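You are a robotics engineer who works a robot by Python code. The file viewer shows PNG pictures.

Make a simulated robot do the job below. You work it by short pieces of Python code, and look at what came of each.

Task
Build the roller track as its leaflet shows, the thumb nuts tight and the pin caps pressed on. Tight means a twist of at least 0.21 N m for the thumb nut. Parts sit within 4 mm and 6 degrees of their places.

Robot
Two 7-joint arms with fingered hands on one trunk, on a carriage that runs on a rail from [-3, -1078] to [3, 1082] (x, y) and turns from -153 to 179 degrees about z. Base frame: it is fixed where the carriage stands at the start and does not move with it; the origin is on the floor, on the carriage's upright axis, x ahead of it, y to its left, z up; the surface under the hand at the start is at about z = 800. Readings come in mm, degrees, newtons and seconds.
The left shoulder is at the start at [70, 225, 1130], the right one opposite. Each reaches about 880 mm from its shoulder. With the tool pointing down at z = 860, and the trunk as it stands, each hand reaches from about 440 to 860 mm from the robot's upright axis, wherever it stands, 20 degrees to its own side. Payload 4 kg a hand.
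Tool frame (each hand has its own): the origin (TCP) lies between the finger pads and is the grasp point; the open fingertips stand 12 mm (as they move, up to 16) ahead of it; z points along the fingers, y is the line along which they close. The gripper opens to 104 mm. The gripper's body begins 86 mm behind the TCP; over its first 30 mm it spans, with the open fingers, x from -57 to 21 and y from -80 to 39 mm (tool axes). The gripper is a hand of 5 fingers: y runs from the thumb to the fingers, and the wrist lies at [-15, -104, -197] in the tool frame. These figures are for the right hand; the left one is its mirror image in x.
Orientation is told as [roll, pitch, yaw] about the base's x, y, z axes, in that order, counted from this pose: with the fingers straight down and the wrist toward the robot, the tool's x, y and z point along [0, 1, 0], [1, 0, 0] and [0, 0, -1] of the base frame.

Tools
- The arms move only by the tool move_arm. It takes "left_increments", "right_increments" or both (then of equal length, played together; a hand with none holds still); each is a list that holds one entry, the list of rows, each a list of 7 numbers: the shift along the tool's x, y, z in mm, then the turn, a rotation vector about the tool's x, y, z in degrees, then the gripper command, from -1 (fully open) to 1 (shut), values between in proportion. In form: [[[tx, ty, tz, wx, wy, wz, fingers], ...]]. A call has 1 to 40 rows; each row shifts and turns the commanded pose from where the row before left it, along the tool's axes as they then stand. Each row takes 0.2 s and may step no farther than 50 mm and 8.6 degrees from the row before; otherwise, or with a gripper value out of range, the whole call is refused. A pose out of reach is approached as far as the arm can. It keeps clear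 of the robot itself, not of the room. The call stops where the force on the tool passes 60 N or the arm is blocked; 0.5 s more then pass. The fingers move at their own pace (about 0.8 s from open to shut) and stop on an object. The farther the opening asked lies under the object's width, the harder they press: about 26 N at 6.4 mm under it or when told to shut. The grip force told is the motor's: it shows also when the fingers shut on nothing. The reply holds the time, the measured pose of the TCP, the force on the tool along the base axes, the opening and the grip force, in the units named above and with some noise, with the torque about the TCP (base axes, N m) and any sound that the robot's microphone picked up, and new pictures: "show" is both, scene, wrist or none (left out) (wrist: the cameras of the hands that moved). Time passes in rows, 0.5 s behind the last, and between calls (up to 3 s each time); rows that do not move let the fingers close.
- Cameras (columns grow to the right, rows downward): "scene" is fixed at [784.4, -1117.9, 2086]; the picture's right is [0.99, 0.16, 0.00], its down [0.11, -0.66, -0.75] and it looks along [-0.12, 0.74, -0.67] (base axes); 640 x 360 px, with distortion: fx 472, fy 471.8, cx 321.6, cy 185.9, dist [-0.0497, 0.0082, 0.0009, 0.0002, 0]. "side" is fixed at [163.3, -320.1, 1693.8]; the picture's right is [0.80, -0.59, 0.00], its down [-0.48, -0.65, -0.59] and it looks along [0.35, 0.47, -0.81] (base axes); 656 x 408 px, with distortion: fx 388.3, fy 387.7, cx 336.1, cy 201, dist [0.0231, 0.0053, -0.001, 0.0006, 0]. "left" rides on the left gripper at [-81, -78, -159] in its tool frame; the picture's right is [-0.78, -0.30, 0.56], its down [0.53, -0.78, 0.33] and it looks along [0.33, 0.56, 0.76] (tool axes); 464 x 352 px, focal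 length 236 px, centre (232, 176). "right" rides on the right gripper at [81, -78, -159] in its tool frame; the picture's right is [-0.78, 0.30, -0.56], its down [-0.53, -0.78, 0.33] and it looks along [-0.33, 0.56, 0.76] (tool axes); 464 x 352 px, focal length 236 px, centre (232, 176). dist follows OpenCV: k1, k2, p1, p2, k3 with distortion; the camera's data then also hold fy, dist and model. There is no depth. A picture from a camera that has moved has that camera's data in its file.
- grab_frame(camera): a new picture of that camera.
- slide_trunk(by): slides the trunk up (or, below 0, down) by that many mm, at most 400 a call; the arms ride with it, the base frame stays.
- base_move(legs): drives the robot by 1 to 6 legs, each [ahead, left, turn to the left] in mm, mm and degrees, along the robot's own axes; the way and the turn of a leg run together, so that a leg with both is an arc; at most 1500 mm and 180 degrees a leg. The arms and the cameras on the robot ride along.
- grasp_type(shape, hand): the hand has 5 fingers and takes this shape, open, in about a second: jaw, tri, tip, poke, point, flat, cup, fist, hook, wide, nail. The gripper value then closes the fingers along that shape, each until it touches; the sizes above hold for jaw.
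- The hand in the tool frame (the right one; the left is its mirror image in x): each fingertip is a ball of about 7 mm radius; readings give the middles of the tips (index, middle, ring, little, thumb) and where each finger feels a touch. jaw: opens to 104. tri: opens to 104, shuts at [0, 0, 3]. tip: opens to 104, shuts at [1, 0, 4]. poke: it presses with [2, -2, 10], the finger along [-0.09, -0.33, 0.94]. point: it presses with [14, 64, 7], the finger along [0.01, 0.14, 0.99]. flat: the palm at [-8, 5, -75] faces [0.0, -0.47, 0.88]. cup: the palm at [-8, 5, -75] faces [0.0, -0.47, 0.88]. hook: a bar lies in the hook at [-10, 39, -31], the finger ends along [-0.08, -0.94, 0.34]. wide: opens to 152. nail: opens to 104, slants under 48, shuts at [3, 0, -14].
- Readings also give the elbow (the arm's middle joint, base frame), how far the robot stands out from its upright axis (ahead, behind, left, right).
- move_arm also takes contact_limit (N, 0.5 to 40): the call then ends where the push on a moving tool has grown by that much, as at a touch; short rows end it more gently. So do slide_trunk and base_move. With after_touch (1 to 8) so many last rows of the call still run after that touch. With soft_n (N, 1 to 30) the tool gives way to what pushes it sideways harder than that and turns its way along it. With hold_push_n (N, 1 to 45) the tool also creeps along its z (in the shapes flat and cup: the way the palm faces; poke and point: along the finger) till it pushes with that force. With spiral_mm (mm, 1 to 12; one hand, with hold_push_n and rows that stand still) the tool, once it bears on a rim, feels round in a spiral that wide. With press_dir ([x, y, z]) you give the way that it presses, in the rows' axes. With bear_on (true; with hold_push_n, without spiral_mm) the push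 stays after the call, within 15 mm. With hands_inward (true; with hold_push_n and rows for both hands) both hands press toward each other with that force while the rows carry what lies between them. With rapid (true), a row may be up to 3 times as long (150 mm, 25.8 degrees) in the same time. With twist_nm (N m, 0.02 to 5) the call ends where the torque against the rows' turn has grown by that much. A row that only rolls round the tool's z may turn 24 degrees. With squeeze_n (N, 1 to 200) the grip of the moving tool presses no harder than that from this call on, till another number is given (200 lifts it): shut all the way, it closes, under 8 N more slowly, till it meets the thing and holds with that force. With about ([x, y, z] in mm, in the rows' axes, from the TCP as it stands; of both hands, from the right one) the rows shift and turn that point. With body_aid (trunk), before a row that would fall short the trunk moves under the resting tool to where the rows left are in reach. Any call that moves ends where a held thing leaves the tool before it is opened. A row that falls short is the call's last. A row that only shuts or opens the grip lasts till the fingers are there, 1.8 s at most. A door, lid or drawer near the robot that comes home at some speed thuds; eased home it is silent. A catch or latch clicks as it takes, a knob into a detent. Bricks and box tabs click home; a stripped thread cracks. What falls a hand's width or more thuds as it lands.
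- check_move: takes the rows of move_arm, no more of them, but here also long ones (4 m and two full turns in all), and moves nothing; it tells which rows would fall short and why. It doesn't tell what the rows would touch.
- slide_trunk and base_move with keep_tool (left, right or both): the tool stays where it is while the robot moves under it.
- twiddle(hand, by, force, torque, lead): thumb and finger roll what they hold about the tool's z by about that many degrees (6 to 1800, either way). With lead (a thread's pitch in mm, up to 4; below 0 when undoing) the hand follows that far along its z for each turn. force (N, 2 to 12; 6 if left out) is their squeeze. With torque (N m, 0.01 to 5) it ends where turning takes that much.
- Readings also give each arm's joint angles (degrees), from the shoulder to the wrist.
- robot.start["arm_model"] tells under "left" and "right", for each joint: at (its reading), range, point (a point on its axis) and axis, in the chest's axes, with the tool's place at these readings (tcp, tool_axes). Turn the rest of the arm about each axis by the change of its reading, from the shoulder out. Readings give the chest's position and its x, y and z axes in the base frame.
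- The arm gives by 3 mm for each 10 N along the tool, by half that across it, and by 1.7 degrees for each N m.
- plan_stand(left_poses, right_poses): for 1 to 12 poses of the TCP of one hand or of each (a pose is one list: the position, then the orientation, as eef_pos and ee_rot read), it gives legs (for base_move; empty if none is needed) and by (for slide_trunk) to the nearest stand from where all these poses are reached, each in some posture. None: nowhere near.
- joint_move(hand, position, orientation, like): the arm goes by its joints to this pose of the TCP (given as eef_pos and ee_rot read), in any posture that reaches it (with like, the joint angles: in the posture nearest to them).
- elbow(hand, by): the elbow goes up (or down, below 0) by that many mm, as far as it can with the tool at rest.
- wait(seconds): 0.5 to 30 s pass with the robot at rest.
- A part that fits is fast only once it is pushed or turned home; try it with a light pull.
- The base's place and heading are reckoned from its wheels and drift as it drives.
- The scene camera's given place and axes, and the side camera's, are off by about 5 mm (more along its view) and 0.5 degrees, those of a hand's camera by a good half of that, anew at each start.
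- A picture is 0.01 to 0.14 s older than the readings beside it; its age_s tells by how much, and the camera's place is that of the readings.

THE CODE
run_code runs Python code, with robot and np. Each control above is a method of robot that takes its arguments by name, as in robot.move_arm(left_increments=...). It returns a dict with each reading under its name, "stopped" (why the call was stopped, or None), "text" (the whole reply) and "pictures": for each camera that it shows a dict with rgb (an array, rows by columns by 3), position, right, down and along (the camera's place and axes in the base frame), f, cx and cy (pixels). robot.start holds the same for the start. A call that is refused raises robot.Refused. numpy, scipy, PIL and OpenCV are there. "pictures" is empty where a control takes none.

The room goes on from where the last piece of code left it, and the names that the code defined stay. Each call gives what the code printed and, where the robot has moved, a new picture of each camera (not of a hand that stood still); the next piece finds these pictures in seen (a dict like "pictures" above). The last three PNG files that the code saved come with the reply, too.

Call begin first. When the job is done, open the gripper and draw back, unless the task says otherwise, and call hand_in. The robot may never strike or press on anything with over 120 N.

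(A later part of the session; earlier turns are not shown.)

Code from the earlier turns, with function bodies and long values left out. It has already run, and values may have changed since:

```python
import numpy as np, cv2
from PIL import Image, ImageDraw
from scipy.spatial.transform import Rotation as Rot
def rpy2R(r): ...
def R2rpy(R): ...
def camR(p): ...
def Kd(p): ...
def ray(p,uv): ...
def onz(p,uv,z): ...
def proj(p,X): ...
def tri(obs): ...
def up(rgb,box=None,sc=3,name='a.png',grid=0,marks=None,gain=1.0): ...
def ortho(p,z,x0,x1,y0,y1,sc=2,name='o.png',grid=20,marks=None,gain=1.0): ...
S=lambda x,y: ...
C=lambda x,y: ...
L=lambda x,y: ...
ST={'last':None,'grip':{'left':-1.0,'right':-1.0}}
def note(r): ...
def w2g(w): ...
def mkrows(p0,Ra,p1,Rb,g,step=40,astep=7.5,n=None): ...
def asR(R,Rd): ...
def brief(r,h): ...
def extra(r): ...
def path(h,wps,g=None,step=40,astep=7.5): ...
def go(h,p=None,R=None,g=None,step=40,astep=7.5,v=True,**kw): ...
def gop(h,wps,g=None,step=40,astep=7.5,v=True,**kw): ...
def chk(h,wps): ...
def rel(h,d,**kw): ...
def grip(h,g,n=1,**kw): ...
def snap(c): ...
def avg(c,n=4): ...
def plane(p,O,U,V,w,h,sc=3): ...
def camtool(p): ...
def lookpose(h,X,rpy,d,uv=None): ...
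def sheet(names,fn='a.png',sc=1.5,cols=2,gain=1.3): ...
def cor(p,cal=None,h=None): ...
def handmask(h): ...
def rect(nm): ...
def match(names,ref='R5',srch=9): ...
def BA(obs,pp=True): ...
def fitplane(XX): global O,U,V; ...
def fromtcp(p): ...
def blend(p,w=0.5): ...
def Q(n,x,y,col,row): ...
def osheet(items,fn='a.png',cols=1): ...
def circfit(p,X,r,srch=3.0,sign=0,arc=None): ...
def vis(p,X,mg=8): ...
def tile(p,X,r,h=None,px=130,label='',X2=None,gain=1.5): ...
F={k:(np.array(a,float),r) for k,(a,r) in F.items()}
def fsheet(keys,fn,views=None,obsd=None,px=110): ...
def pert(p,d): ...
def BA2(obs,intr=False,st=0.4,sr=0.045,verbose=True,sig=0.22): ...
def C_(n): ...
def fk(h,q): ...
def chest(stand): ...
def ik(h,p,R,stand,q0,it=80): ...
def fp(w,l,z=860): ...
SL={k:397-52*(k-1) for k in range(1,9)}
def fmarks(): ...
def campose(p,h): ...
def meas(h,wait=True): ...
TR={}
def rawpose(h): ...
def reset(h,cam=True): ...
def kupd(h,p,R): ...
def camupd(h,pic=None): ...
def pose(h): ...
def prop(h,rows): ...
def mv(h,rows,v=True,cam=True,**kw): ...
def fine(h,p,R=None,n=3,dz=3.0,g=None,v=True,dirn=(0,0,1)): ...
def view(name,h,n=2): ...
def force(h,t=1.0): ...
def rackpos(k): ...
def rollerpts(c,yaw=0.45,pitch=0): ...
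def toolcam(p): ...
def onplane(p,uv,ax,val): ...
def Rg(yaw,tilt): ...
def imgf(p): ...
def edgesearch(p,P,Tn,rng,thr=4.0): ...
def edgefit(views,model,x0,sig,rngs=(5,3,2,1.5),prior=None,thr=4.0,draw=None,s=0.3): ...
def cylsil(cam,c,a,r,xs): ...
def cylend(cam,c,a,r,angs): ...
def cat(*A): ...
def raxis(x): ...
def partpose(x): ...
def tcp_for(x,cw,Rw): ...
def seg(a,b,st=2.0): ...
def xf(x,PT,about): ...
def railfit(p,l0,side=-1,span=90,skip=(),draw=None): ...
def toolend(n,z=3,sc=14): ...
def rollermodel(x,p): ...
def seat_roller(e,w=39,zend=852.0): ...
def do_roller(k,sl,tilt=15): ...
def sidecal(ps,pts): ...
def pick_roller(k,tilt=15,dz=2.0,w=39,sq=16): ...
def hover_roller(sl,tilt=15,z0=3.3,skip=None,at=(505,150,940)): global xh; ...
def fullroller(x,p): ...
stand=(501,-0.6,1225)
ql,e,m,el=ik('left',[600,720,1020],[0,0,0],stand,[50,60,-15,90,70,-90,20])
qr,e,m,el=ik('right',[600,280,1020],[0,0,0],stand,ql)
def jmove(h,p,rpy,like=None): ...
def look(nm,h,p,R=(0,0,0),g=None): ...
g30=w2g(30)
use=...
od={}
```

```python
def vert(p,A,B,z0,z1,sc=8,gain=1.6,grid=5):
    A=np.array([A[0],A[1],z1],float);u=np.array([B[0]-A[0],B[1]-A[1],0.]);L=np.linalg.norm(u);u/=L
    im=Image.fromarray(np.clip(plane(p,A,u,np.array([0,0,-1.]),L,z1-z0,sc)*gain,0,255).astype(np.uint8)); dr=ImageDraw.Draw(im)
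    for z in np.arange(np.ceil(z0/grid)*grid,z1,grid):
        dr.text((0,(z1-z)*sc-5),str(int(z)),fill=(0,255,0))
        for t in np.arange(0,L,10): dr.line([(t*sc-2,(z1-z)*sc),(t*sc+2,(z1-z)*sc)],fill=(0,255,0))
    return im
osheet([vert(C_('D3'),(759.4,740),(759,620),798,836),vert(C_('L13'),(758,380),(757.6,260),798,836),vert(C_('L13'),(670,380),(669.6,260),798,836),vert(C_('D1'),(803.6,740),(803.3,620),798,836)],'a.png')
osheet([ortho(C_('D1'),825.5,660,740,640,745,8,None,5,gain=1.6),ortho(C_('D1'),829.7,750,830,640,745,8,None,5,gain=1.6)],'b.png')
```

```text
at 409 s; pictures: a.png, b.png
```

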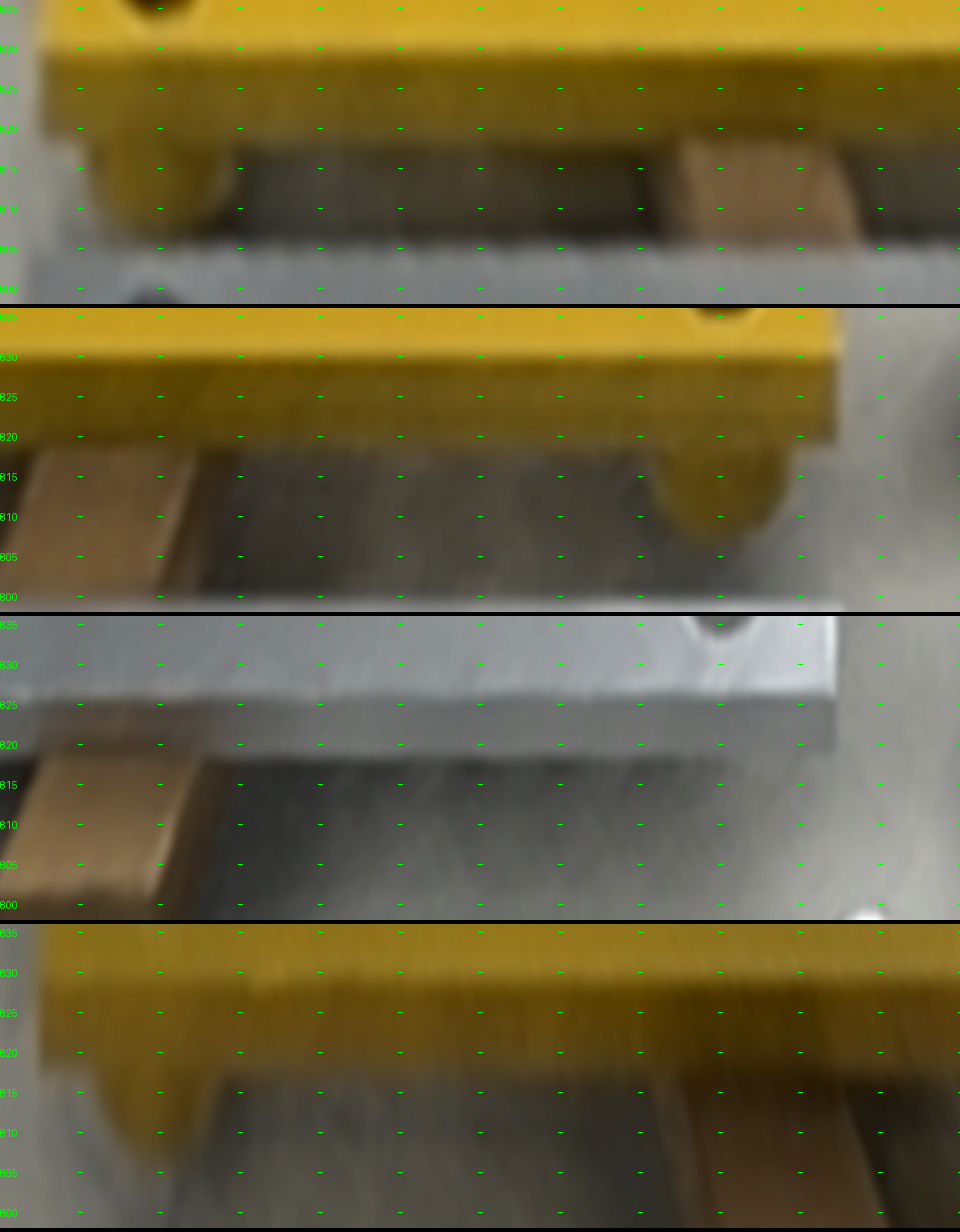

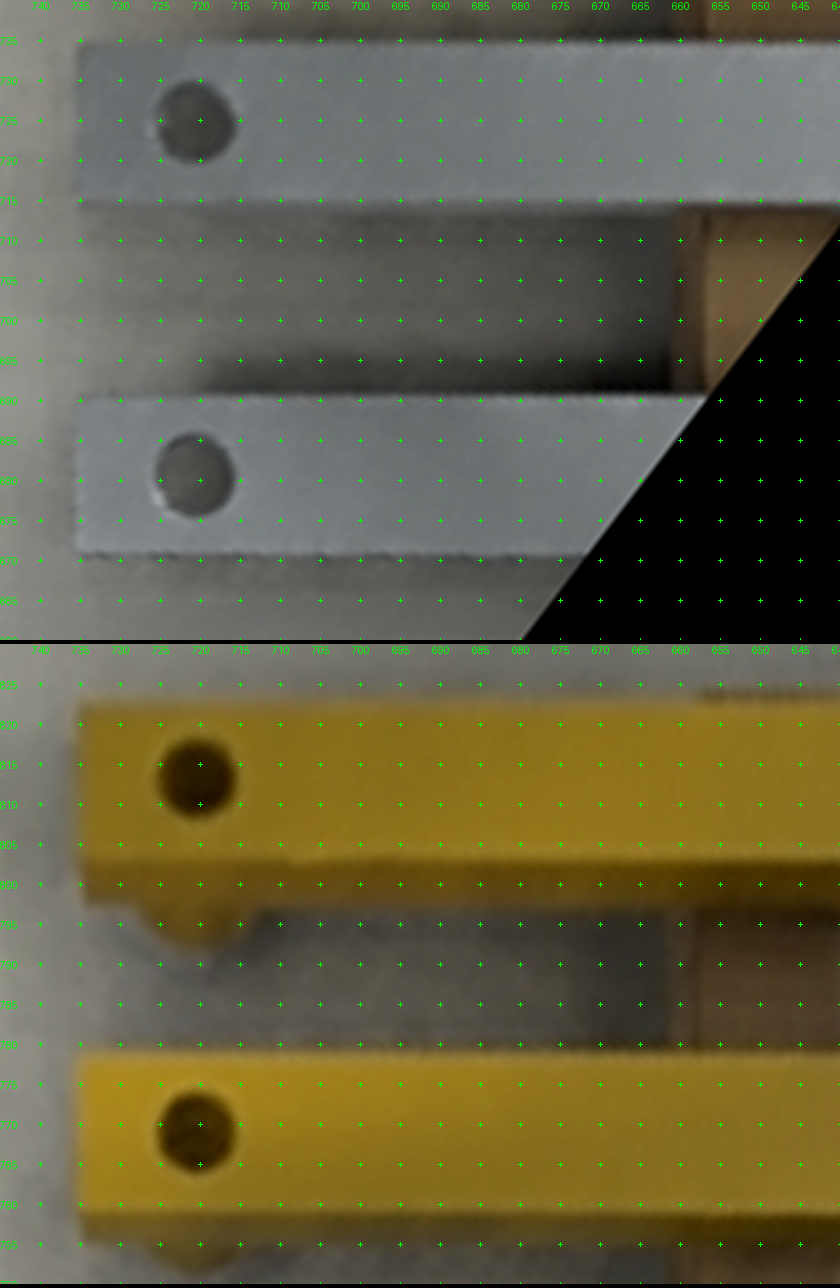

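```python
ims=[]
for sh in ('tri','tip','nail'):
    r=note(robot.grasp_type(shape=sh,hand='left')); 
    for w in (36,26):
        r=grip('left',w2g(w),v=False); print(sh,w,r['left_width'],r['left_fingertips'])
    p=view('T'+sh,'left'); ims.append(up(p,(130,120,290,310),4,None,marks=proj(toolcam(p),p['tips']),gain=1.8))
osheet(ims,'a.png',2)
```

```text
tri 36 37.2 [[-8.7, 24.9, 4.2], [9.1, 25.3, 4.1], [25.6, -6.6, -55.0], [36.3, -9.8, -62.1], [0.2, -25.7, 3.0]]
tri 26 25.2 [[-8.1, 17.1, 3.6], [9.0, 17.1, 2.8], [24.7, -7.3, -56.3], [36.5, -7.7, -62.7], [-0.2, -12.9, 0.8]]
tip 36 36.4 [[-0.5, 24.2, 4.3], [8.8, -3.9, -46.8], [24.6, -6.6, -55.0], [36.3, -8.3, -60.6], [0.0, -24.7, 3.2]]
tip 26 25.1 [[-1.1, 17.6, 3.3], [10.2, -3.6, -47.9], [23.8, -7.7, -55.9], [36.6, -8.0, -62.1], [-1.0, -16.8, 1.7]]
nail 36 35.0 [[-2.4, 24.1, -13.5], [8.6, -4.6, -46.9], [25.0, -6.7, -54.8], [36.6, -8.0, -61.9], [-1.6, -26.3, -15.3]]
nail 26 25.7 [[-1.6, 19.6, -13.9], [8.6, -4.6, -46.9], [25.0, -6.7, -54.8], [36.6, -8.0, -61.9], [-2.5, -21.0, -14.9]]
at 423 s; pictures: scene, left, side, a.png
```

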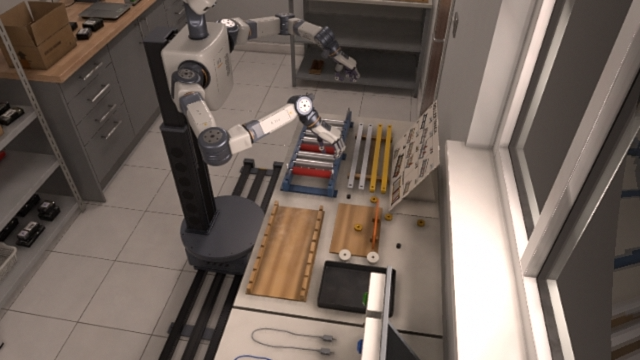

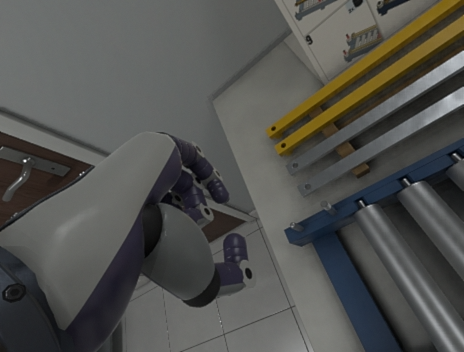

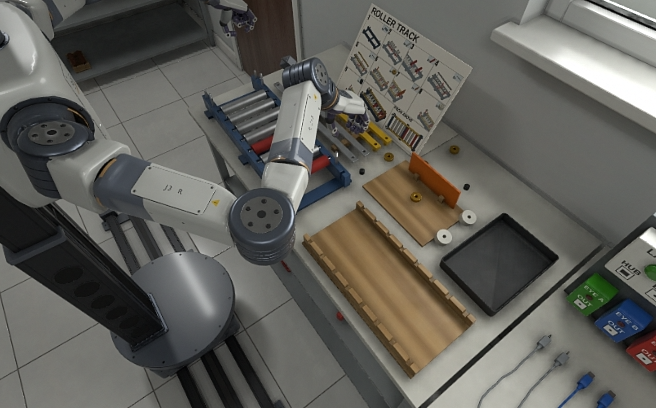

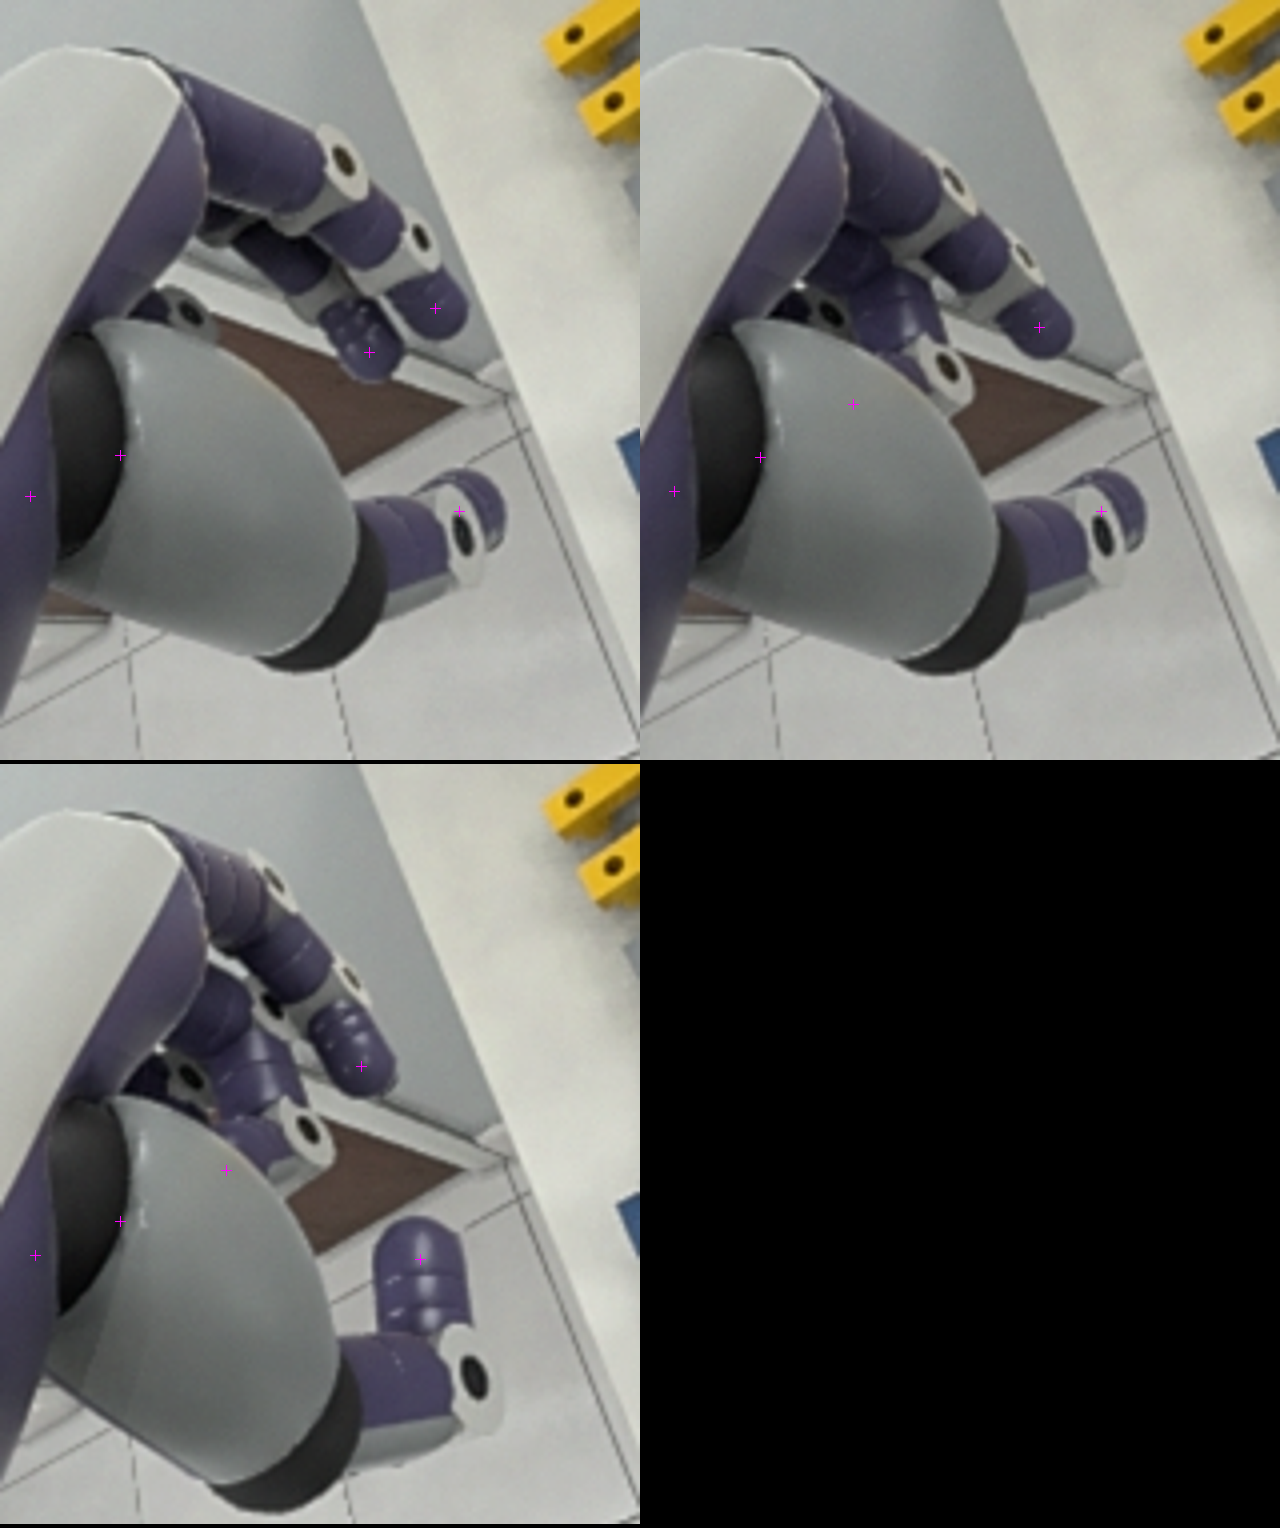

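```python
lib5=r'''
HH=('left','right')
def mv2(rowsL,rowsR,v=True,**kw):
    r=note(robot.move_arm(left_increments=[rowsL],right_increments=[rowsR],**kw)); x=extra(r)
    for h,rows in zip(HH,(rowsL,rowsR)):
        ST['grip'][h]=rows[-1][6]
        if r['stopped'] or 'out of reach' in x or any(k in kw for k in('hold_push_n','soft_n','about','body_aid')): reset(h)
        else:
            prop(h,rows); p,R=rawpose(h)
            if np.linalg.norm(p-TR[h]['lr'])>0.45: kupd(h,p,R)
            TR[h]['lr']=p; camupd(h)
        if v: print(h,'est',TR[h]['p'],'rot',r[h+'_ee_rot'],'F',r[h+'_force'],'w',r[h+'_width'],'gf',r[h+'_grasp_force'],r.get(h+'_touch'))
    if r['stopped'] or 'out of reach' in x or 'sound' in x: print('!!',r['stopped'],x)
    return r
def go2(pL,pR,RL=None,RR=None,g=None,step=30,astep=6,v=True,**kw):
    A=[];n=1
    for h,p,R in zip(HH,(pL,pR),(RL,RR)):
        p0,Ra=pose(h); p=np.array(p,float); R=asR(R,Ra); A.append((p0,Ra,p,R,ST['grip'][h] if g is None else g))
        n=max(n,len(mkrows(*A[-1],step,astep)))
    return mv2(mkrows(*A[0],n=n),mkrows(*A[1],n=n),v,**kw)
def rel2(dL,dR=None,**kw):
    dR=dL if dR is None else dR
    return go2(pose('left')[0]+dL,pose('right')[0]+dR,**kw)
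def grip2(g,n=1,**kw): return mv2([[0,0,0,0,0,0,float(g)]]*n,[[0,0,0,0,0,0,float(g)]]*n,**kw)
def force2(t=1.0):
    r=note(robot.wait(seconds=t)); return np.array(r['left_mean force']),np.array(r['right_mean force'])
def view2(nm,n=3):
    return view(nm+'L','left',n),view(nm+'R','right',n)
def bad(r): return bool(r['stopped']) or 'out of reach' in r['text']
'''
open('lib5.py','w').write(lib5); exec(lib5)
HOLE={'g2':([680.9,720.4],[679.6,289.8],826,8),'g1':([725.0,720.3],[723.6,289.7],826,8),'y2':([769.3,720.2],[767.6,289.5],830,12),'y1':([813.6,720.1],[811.5,289.4],830,12)}
STUD={'N':([436.6,709.5],[427.55,277.7]),'F':([616.7,705.7],[607.3,274.8])}
def gpts(a,b,z,d=57):
    a=np.array(a,float);b=np.array(b,float);u=(a-b)/np.linalg.norm(a-b)
    return np.r_[a-d*u,z],np.r_[b+d*u,z],[0,0,np.degrees(np.arctan2(-u[0],u[1]))]
for h in HH: r=note(robot.grasp_type(shape='tip',hand=h))
r=note(robot.slide_trunk(by=45)); reset('left');reset('right'); print(r['chest position'])
a,b,ry=gpts(*HOLE['g2'][:2],825)
r=go2(a+[0,0,130],b+[0,0,130],ry,ry,g=w2g(28))
for dz in (60,45,35,28): r=go2(a+[0,0,dz],b+[0,0,dz],ry,ry,v=dz==28)
pL,pR=view2('G0')
def barmodel(sg,th):
    def m(x,p):
        c=np.array([0,x[0],x[1]]); a=np.array([1,np.tan(np.radians(x[2])),np.tan(np.radians(x[3]))]); R=Rot.from_euler('x',x[4],degrees=True).as_matrix()
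        E=[]
        for yy,zz in((10,-th/2),(-10,-th/2),(-10,th/2)):
            o=c+R@np.array([0,yy,zz]); E.append(seg(o+sg*30*a,o+sg*160*a,4))
        return cat(*E)
    return m
def barfit(p,th,z0,draw=None,y0=0,sz=0.7,sroll=3):
    sg=-1 if p['hand']=='left' else 1
    return edgefit([toolcam(p)],barmodel(sg,th),[y0,z0,0,0,0],[2,sz,1,.3,sroll],rngs=(3,2,1.5),draw=draw,thr=3)
for p,fn in((pL,'a.png'),(pR,'b.png')): print(barfit(p,8,31,fn))
```

```text
[1.2, 501.4, 1269.4]
left est [679.8 666.  954.7] rot [0.1, 0.0, -0.1] F [0.1, 0.3, 0.6] w 25.8 gf 0.1 None
right est [679.3 346.2 954.7] rot [-0.1, 0.0, 0.1] F [-0.7, 0.8, 0.4] w 25.6 gf 0.1 None
left est [681.1 663.1 853.2] rot [0.1, -0.4, -0.6] F [-0.8, -0.4, 0.5] w 28.3 gf 0.1 None
right est [679.9 346.9 852.8] rot [-0.1, 0.0, -0.1] F [-0.2, -0.2, 0.5] w 28.5 gf 0.1 None
(array([-1.1, 31.4, -0.4, -0.1,  0.8]), {'n': 96, 'inl': 96, 'med': 0.06, 'sd': [0.27, 0.59, 0.13, 0.27, 0.74]})
(array([ 0.1, 31.1,  0.1,  0. ,  0. ]), {'n': 96, 'inl': 96, 'med': 0.06, 'sd': [0.31, 0.62, 0.14, 0.28, 0.82]})
at 433 s; pictures: scene, right, left, side, a.png, b.png
```

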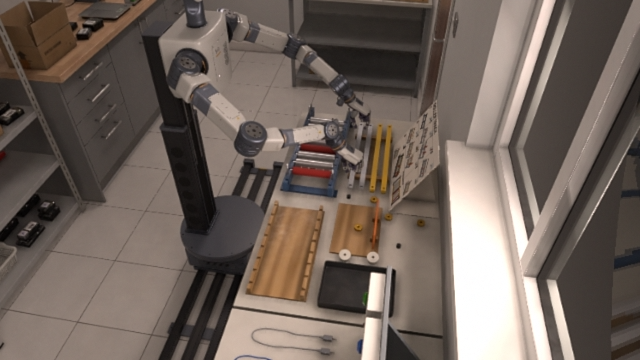

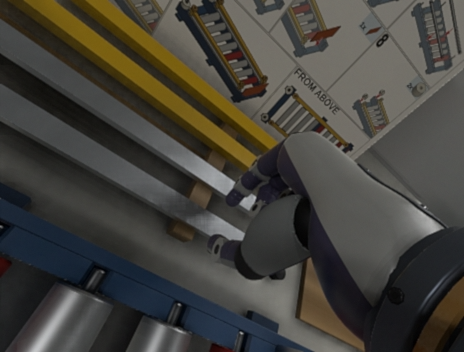

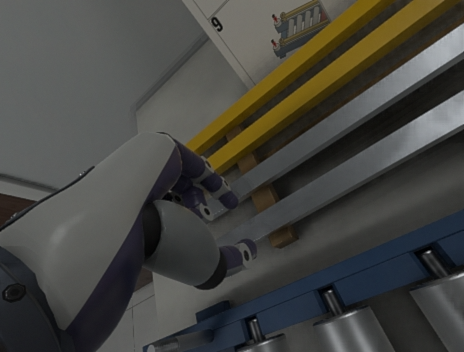

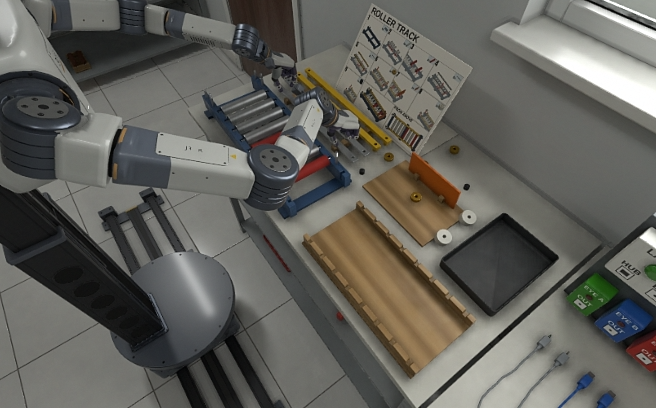

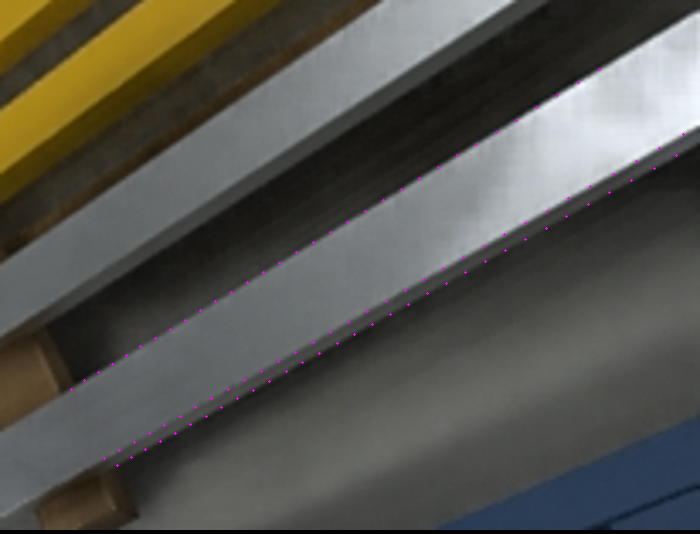

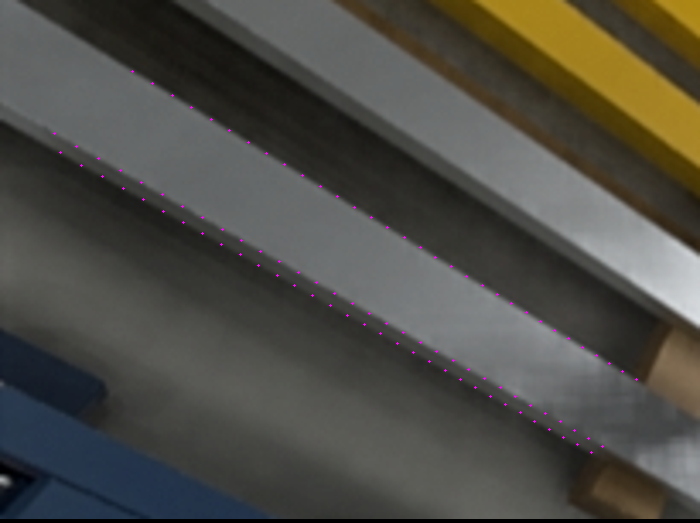

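```python
a[0]-=0.7
r=go2(a+[0,0,14],b+[0,0,14],ry,ry,step=4,contact_limit=4)
if not bad(r): r=go2(a,b,ry,ry,step=3,contact_limit=4)
if not bad(r):
    pL,pR=view2('G1'); print([barfit(p,8,3) for p in (pL,pR)])
    GP=[pose(h) for h in HH]
    r=grip2(1,squeeze_n=15); r=grip2(1,2); print(force2())
    print(r['left_fingertips'],r['right_fingertips'])
```

```text
left est [680.1 663.1 839. ] rot [0.0, -0.3, -0.1] F [-0.8, -0.8, 0.1] w 28.3 gf 0.0 None
right est [680.2 346.5 839.2] rot [0.4, -0.4, 0.0] F [0.5, -0.1, -0.6] w 28.5 gf 0.0 None
left est [680.2 663.5 824.8] rot [-0.2, 0.2, 0.0] F [-0.3, -1.1, -0.5] w 28.3 gf 0.0 None
right est [680.  346.8 825.2] rot [-0.1, 0.0, -0.1] F [-0.3, -0.8, 0.7] w 28.5 gf 0.2 None
[(array([ 0.2,  3.1,  0.1, -0.1,  0.1]), {'n': 94, 'inl': 94, 'med': 0.05, 'sd': [0.3, 0.56, 0.14, 0.26, 0.64]}), (array([-1.2,  3.5,  0.1,  0.1,  0.3]), {'n': 95, 'inl': 95, 'med': 0.07, 'sd': [0.31, 0.58, 0.14, 0.26, 0.69]})]
left est [680.3 663.6 824.6] rot [-0.1, 0.2, 0.0] F [-0.3, -0.6, 0.1] w 15.6 gf 15.1 [[-0.9, 9.3, 3.5], None, None, None, [-0.7, -11.7, 3.3]]
right est [680.2 346.7 825.2] rot [-0.1, 0.1, -0.1] F [0.0, 0.7, 0.7] w 17.5 gf 14.9 [[0.8, 8.6, 3.1], None, None, None, [-0.3, -10.8, 2.9]]
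left est [680.3 663.6 824.6] rot [-0.2, 0.2, 0.0] F [0.0, -0.4, -0.1] w 15.5 gf 14.8 [[0.3, 9.4, 4.1], None, None, None, [0.1, -10.5, 3.3]]
right est [680.2 346.7 825.2] rot [-0.1, 0.0, -0.1] F [-0.3, -0.3, 0.2] w 17.4 gf 15.5 [[1.3, 9.0, 2.8], None, None, None, [0.4, -11.1, 2.3]]
(array([-0.1,  0. , -0.1]), array([ 0.1, -0.3, -0.2]))
[[-0.3, 13.2, 4.2], [8.1, -2.7, -58.3], [25.3, -3.0, -66.1], [37.1, -4.6, -69.5], [0.1, -15.7, 2.0]] [[1.0, 12.9, 3.6], [-8.0, -2.8, -58.8], [-24.8, -5.0, -65.6], [-37.3, -5.3, -69.6], [-0.5, -15.7, 2.7]]
at 440 s; pictures: scene, right, left, side
```

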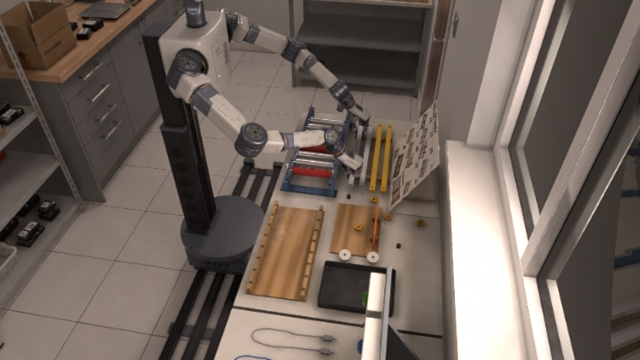

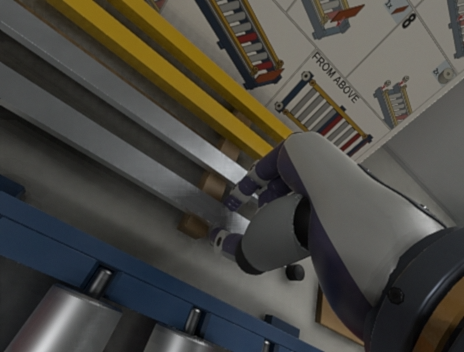

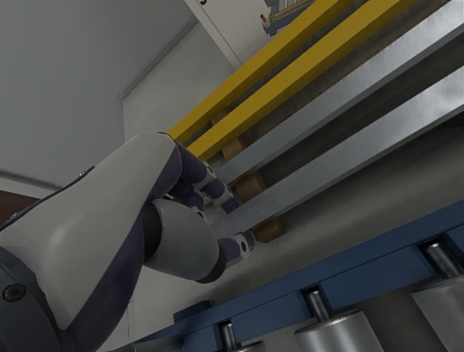

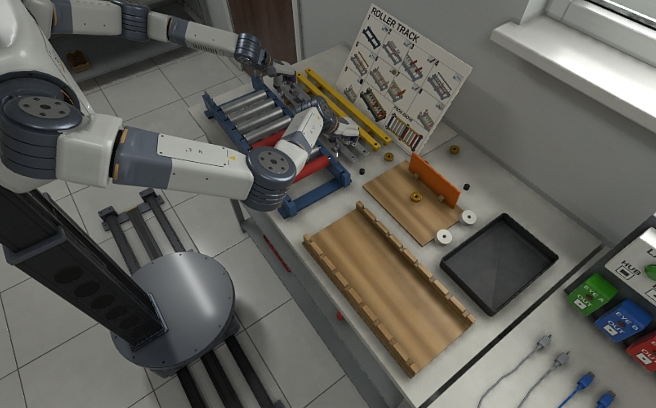

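```python
r=rel2([0,0,20],step=4); print(force2())
pL,pR=view2('G2'); print([barfit(p,8,3) for p in (pL,pR)])
r=rel2([0,0,92],step=15); print(force2())
pL,pR=view2('G3'); print(barfit(pL,8,3,'a.png'),barfit(pR,8,3,'b.png'))
```

```text
left est [680.4 663.3 844.6] rot [-0.1, 0.2, 0.0] F [-0.4, -0.2, -0.9] w 15.5 gf 15.4 [[0.1, 9.8, 3.8], None, None, None, [0.4, -11.8, 3.6]]
right est [680.5 346.7 845.5] rot [-0.1, 0.0, -0.1] F [-0.7, -0.3, -0.6] w 17.4 gf 14.8 [[0.6, 9.3, 3.4], None, None, None, [-0.9, -10.7, 3.4]]
(array([-0. ,  0.3, -0.8]), array([ 0.2, -0.6, -0.8]))
[(array([ 0.1,  3. , -0.1, -0. ,  0.1]), {'n': 80, 'inl': 80, 'med': 0.04, 'sd': [0.38, 0.65, 0.16, 0.28, 0.81]}), (array([-0.9,  3.3, -0.1,  0.1,  0.5]), {'n': 87, 'inl': 86, 'med': 0.08, 'sd': [0.36, 0.63, 0.17, 0.28, 0.81]})]
left est [680.7 663.1 935.3] rot [-0.2, 0.2, 0.0] F [-0.5, 0.0, -1.3] w 14.7 gf 15.0 [[-0.4, 10.5, 4.0], None, None, None, [-1.1, -10.0, 2.8]]
right est [680.7 346.2 936.6] rot [-0.1, 0.0, -0.1] F [0.8, 1.2, -0.7] w 16.8 gf 15.0 [[0.6, 8.7, 3.0], None, None, None, [-0.9, -10.7, 2.7]]
(array([ 0.1, -0.6, -1. ]), array([ 0. ,  0.4, -1.2]))
(array([-0.1,  2.9, -0. ,  0. ,  0.7]), {'n': 89, 'inl': 85, 'med': 0.06, 'sd': [0.35, 0.63, 0.16, 0.28, 0.76]}) (array([-1.1,  2.8, -0.1, -0.1,  1.9]), {'n': 92, 'inl': 64, 'med': 0.08, 'sd': [0.39, 0.67, 0.17, 0.29, 0.81]})
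at 448 s; pictures: scene, right, left, side, a.png, b.png
```

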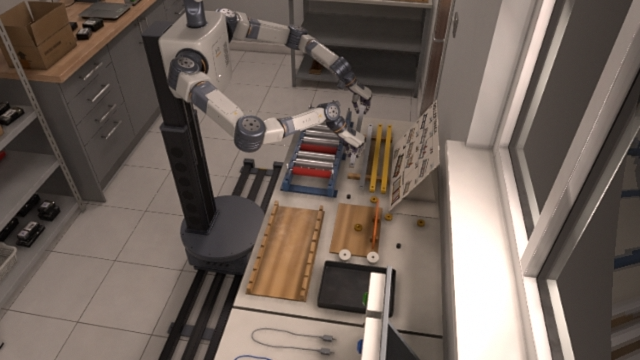

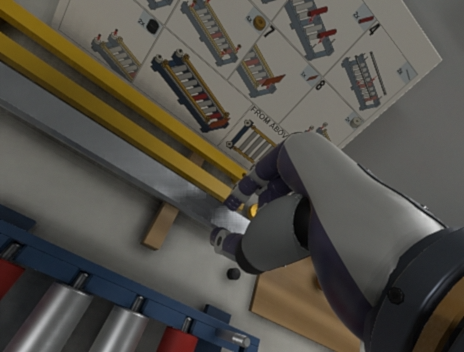

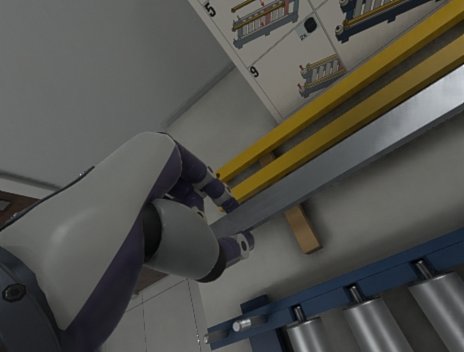

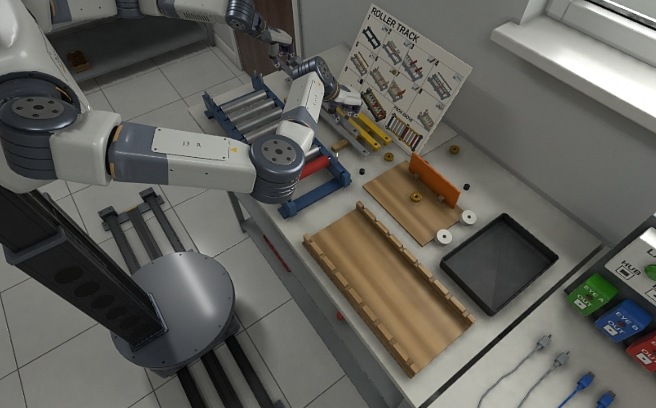

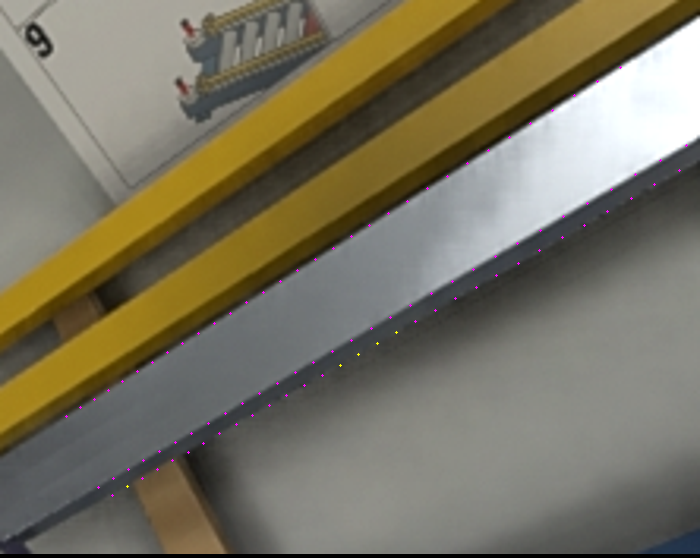

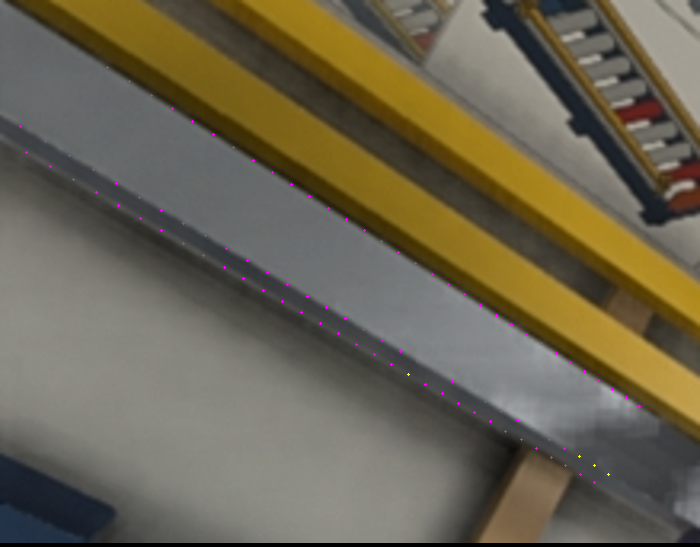

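```python
def bar_targets(side,z,offL,offR,dist,dl=0):
    a=np.array(STUD[side][0]);b=np.array(STUD[side][1]);u=(a-b)/np.linalg.norm(a-b);n=np.array([u[1],-u[0]]);c=(a+b)/2+dl*u
    return np.r_[c+u*dist/2-offL*n,z],np.r_[c-u*dist/2-offR*n,z],[0,0,np.degrees(np.arctan2(-u[0],u[1]))]
dist=np.linalg.norm(GP[0][0]-GP[1][0]); print(dist)
a,b,ry=bar_targets('N',921,0.0,-1.0,dist)
r=go2(a+[0,0,15],b+[0,0,15],ry,ry,step=20); print(r['left_joint angles'],r['right_joint angles'],force2())
for dz in (10,5,0): r=rel2([0,0,0]) if False else go2(a+[0,0,dz],b+[0,0,dz],ry,ry,v=dz==0)
print(force2())
pL,pR=view2('G4'); print([barfit(p,8,3) for p in (pL,pR)])
osheet([ortho(pL,860,405,470,500,760,5,None,0,marks=fmarks(),gain=1.8),ortho(pR,860,400,465,230,490,5,None,0,marks=fmarks(),gain=1.8)],'a.png')
up(snap('side'),(180,60,360,230),6,'b.png',gain=1.2)
```

```text
316.704536379385
left est [433.7 652.9 937.4] rot [-0.3, -0.2, -1.1] F [-0.2, -1.3, -1.1] w 14.7 gf 15.0 [[0.0, 10.6, 4.2], None, None, None, [-0.9, -9.7, 3.9]]
right est [429.7 335.  935.9] rot [0.1, -0.2, -1.3] F [0.2, -0.1, -1.3] w 16.8 gf 14.9 [[1.4, 9.0, 3.2], None, None, None, [0.6, -11.4, 2.7]]
[50.7, 52.4, -78.1, 133.8, 23.0, -83.9, 79.5] [56.6, 53.7, -84.9, 134.0, 23.6, -82.6, 83.8] (array([-0. , -0.5, -1.1]), array([ 0.3,  0.6, -0.9]))
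left est [435.3 652.1 920.5] rot [-0.2, -0.1, -1.1] F [0.3, 1.4, -0.8] w 14.7 gf 14.8 [[0.3, 9.4, 4.0], None, None, None, [0.5, -9.2, 3.1]]
right est [429.6 335.5 920.9] rot [0.4, 0.0, -1.2] F [-0.3, -0.5, -1.4] w 16.8 gf 14.9 [[0.4, 8.4, 1.9], None, None, None, [0.2, -11.9, 2.8]]
(array([-0.1,  0.6, -0.9]), array([ 0.1, -0.6, -0.5]))
[(array([ 0.2,  3.3, -0. , -0.1,  2.4]), {'n': 94, 'inl': 94, 'med': 0.06, 'sd': [0.3, 0.58, 0.14, 0.26, 0.63]}), (array([ 0.1,  3.4, -0.2,  0.1,  2.3]), {'n': 96, 'inl': 95, 'med': 0.05, 'sd': [0.32, 0.59, 0.14, 0.27, 0.64]})]
at 456 s; pictures: scene, right, left, side, a.png, b.png
```

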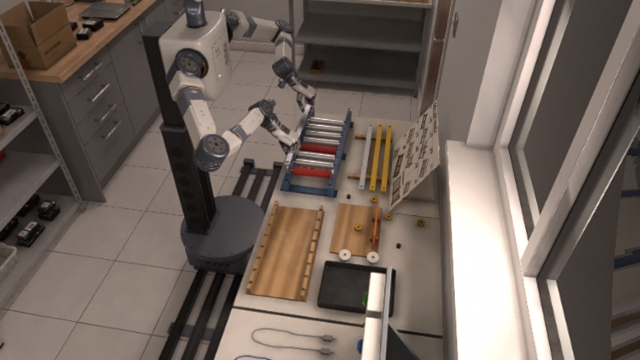

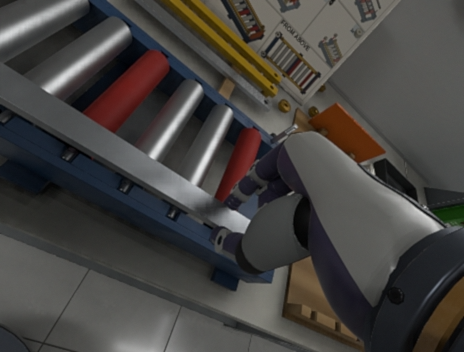

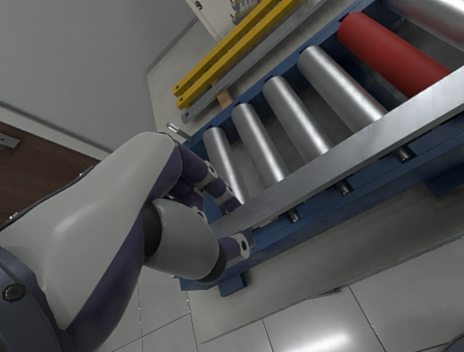

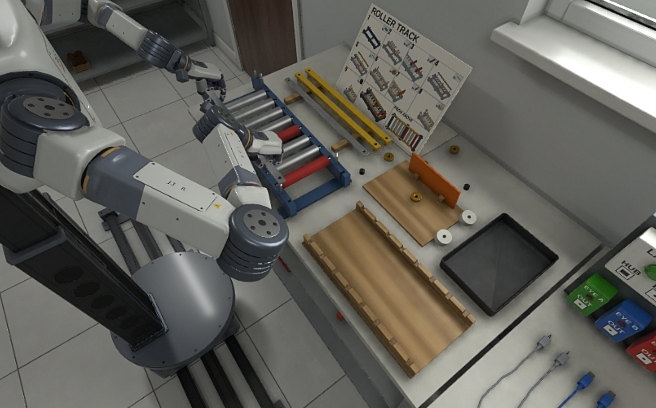

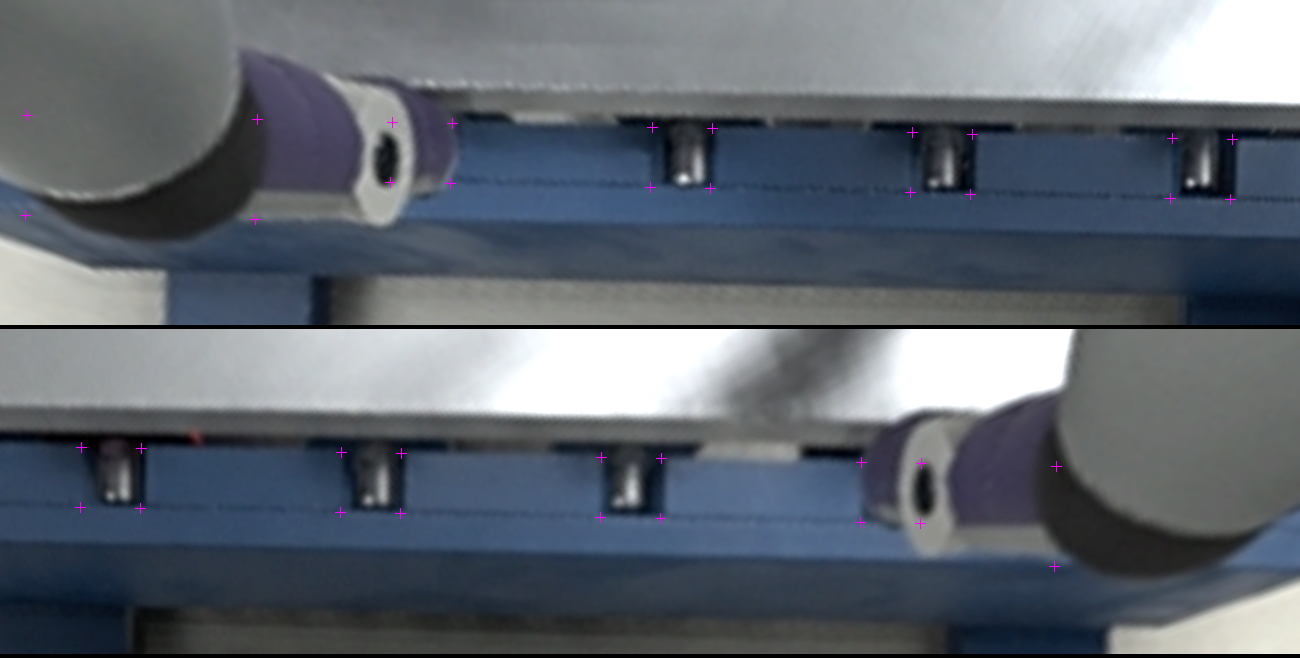

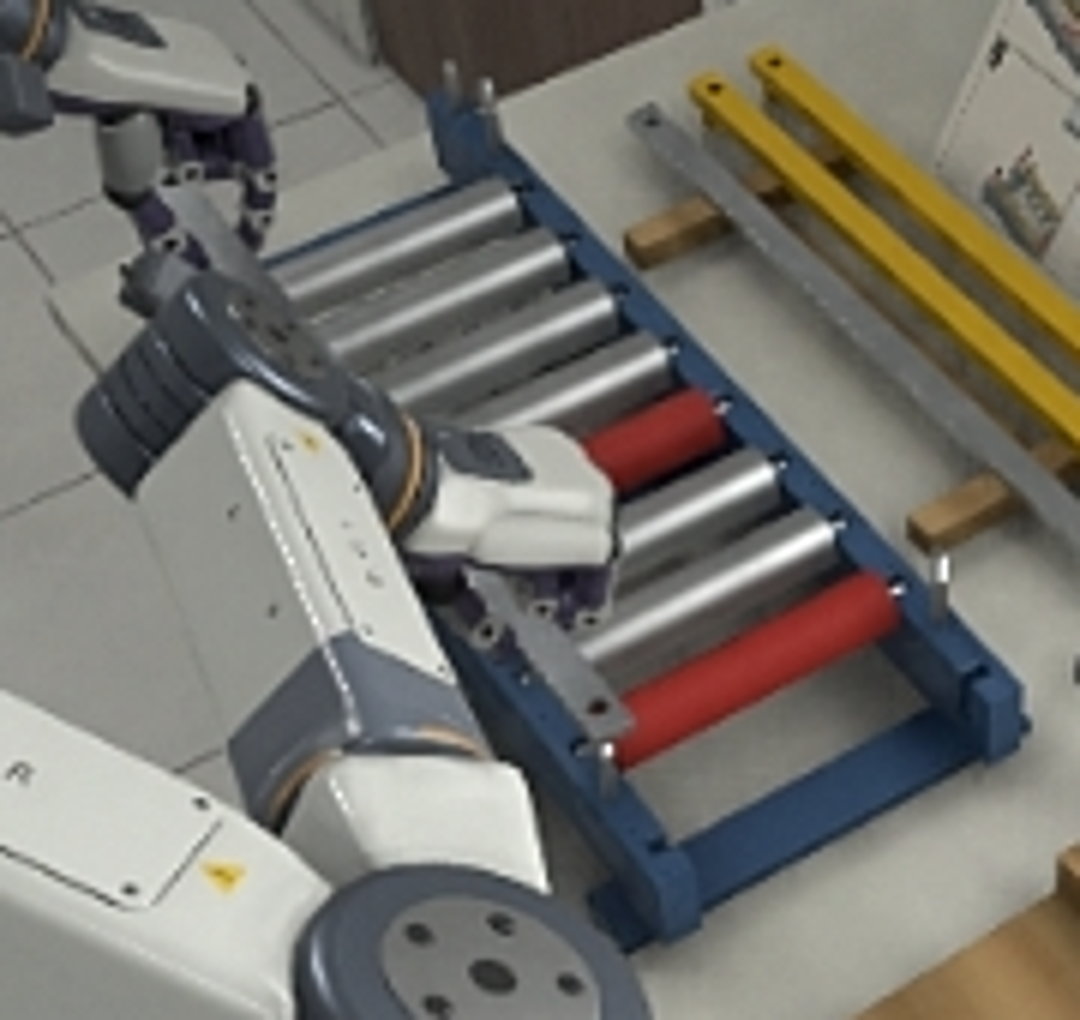

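```python
def railprof(p,side,l0,l1,plot=False):
    """offset (dw,dl) of the rail as seen against the map"""
    ls=np.arange(l0,l1,.25); ws=np.arange(72,108,.125)
    P=np.array([fp(side*w,0) for w in ws])[:,None,:]+(np.array([fp(0,l) for l in ls])-fp(0,0))[None]
    uv=proj(p,P.reshape(-1,3)).reshape(len(ws),len(ls),2).astype(np.float32)
    I=cv2.remap(p['rgb'].astype(np.float32),uv[...,0],uv[...,1],cv2.INTER_CUBIC).mean(-1)
    dist=np.min(np.abs(ls[:,None]-np.array(list(SL.values()))[None]),1)
    pr=I[:,dist>9].mean(1); from scipy.ndimage import gaussian_filter1d as g1
    d2=g1(pr,4,order=2); k=np.abs(ws-92)<2.5; seam=ws[k][d2[k].argmax()]-92
    d1=np.abs(g1(pr,4,order=1)); k=np.abs(ws-100)<2.5; outer=ws[k][d1[k].argmax()]-100; k=np.abs(ws-80)<2.5; inner=ws[k][d1[k].argmax()]-80
    pl=I[(ws>83)&(ws<90)].mean(0); e1=g1(pl,2,order=1); dl=[]
    for l in SL.values():
        if l0+9<l<l1-9:
            a=(ls>l-8.5)&(ls<l-4);b=(ls>l+4)&(ls<l+8.5); dl.append((round(ls[a][e1[a].argmin()]-l,1),round(ls[b][e1[b].argmax()]-l,1)))
    return side*np.array([seam,outer,inner]),[(float(a),float(b)) for a,b in dl]
print(railprof(pL,-1,225,360)); print(railprof(pR,-1,70,205))
for n,sd_,l0,l1 in(('D3',-1,330,420),('E3',-1,10,70),('D4',1,280,420),('E4',1,10,150)): print(n,railprof(C_(n),sd_,l0,l1))
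```

```text
(array([0.2, 1. , 2.2]), [(-6.8, 6.2), (-6.8, 6.2), (-7.0, 5.8)])
(array([0.4, 1. , 0.6]), [(-7.0, 4.5), (-6.8, 4.2), (-6.8, 5.8)])
D3 (array([0.2, 0.2, 0.4]), [(-5.5, 7.2), (-8.2, 4.2)])
E3 (array([-0. , -0.1,  1. ]), [(-7.0, 5.5)])
D4 (array([1.1, 0. , 0.9]), [(-6.0, 6.8), (-6.2, 6.5), (-6.5, 6.5)])
E4 (array([ 0.2, -1.2, -0.1]), [(-6.5, 6.2), (-6.5, 6.2), (-6.2, 7.5)])
at 456 s; pictures: none, as the robot has not moved
```

```python
r=rel2([0,-0.6,-3],[-0.6,-0.6,-3],v=False)
r=rel2([0,0,-12],step=1.2,contact_limit=3); print(force2())
```

```text
left est [435.5 651.8 905.4] rot [-0.1, 0.1, -1.2] F [0.3, 1.4, -0.3] w 14.7 gf 14.4 [[-1.9, 9.7, 4.0], None, None, None, [-0.6, -10.2, 2.8]]
right est [429.3 335.  906. ] rot [0.4, 0.1, -1.2] F [0.3, -1.7, -1.7] w 15.9 gf 15.1 [[0.0, 10.5, 4.5], None, None, None, [-1.1, -10.3, 2.1]]
(array([ 0.2,  1.3, -1. ]), array([-0.3, -1.1, -0.8]))
at 460 s; pictures: scene, right, left, side
```

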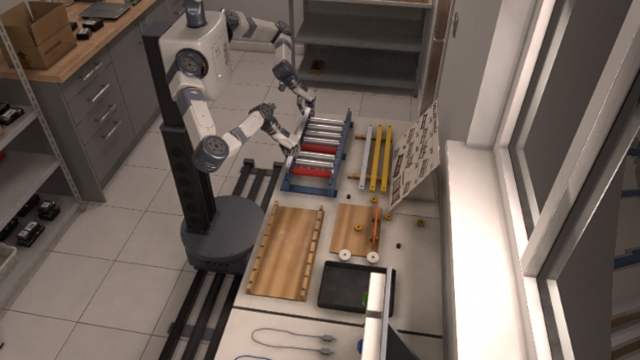

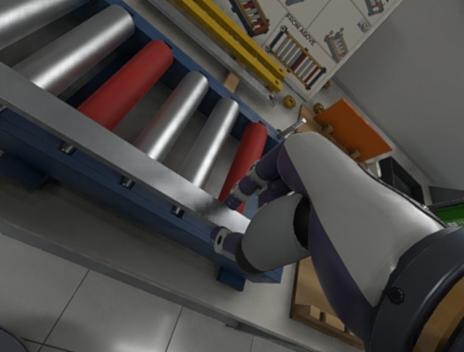

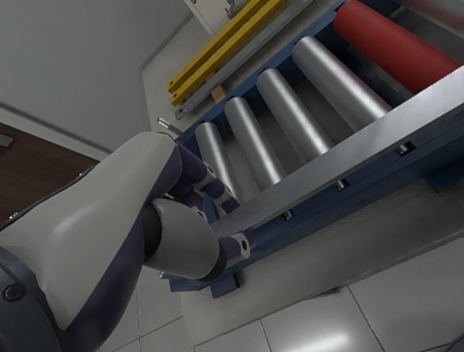

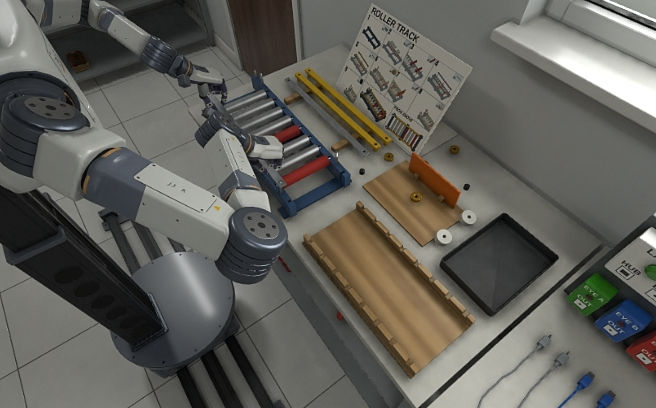

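```python
r=rel2([0,0,-38.5],step=2.5,contact_limit=4); print(force2())
up(snap('side'),(180,60,360,230),6,'b.png',gain=1.2)
```

```text
left est [435.3 652.  867.2] rot [-0.1, 0.1, -1.3] F [-0.3, 0.8, -0.7] w 14.3 gf 15.3 [[0.3, 10.0, 3.9], None, None, None, [-0.8, -10.1, 2.8]]
right est [429.  335.2 867.7] rot [0.4, 0.0, -1.2] F [-0.3, -0.5, -1.5] w 16.4 gf 14.8 [[-0.2, 10.1, 4.0], None, None, None, [-0.9, -9.9, 1.2]]
(array([-0.1,  0.7, -0.9]), array([ 0. , -1. , -0.4]))
at 464 s; pictures: scene, right, left, side, b.png
```

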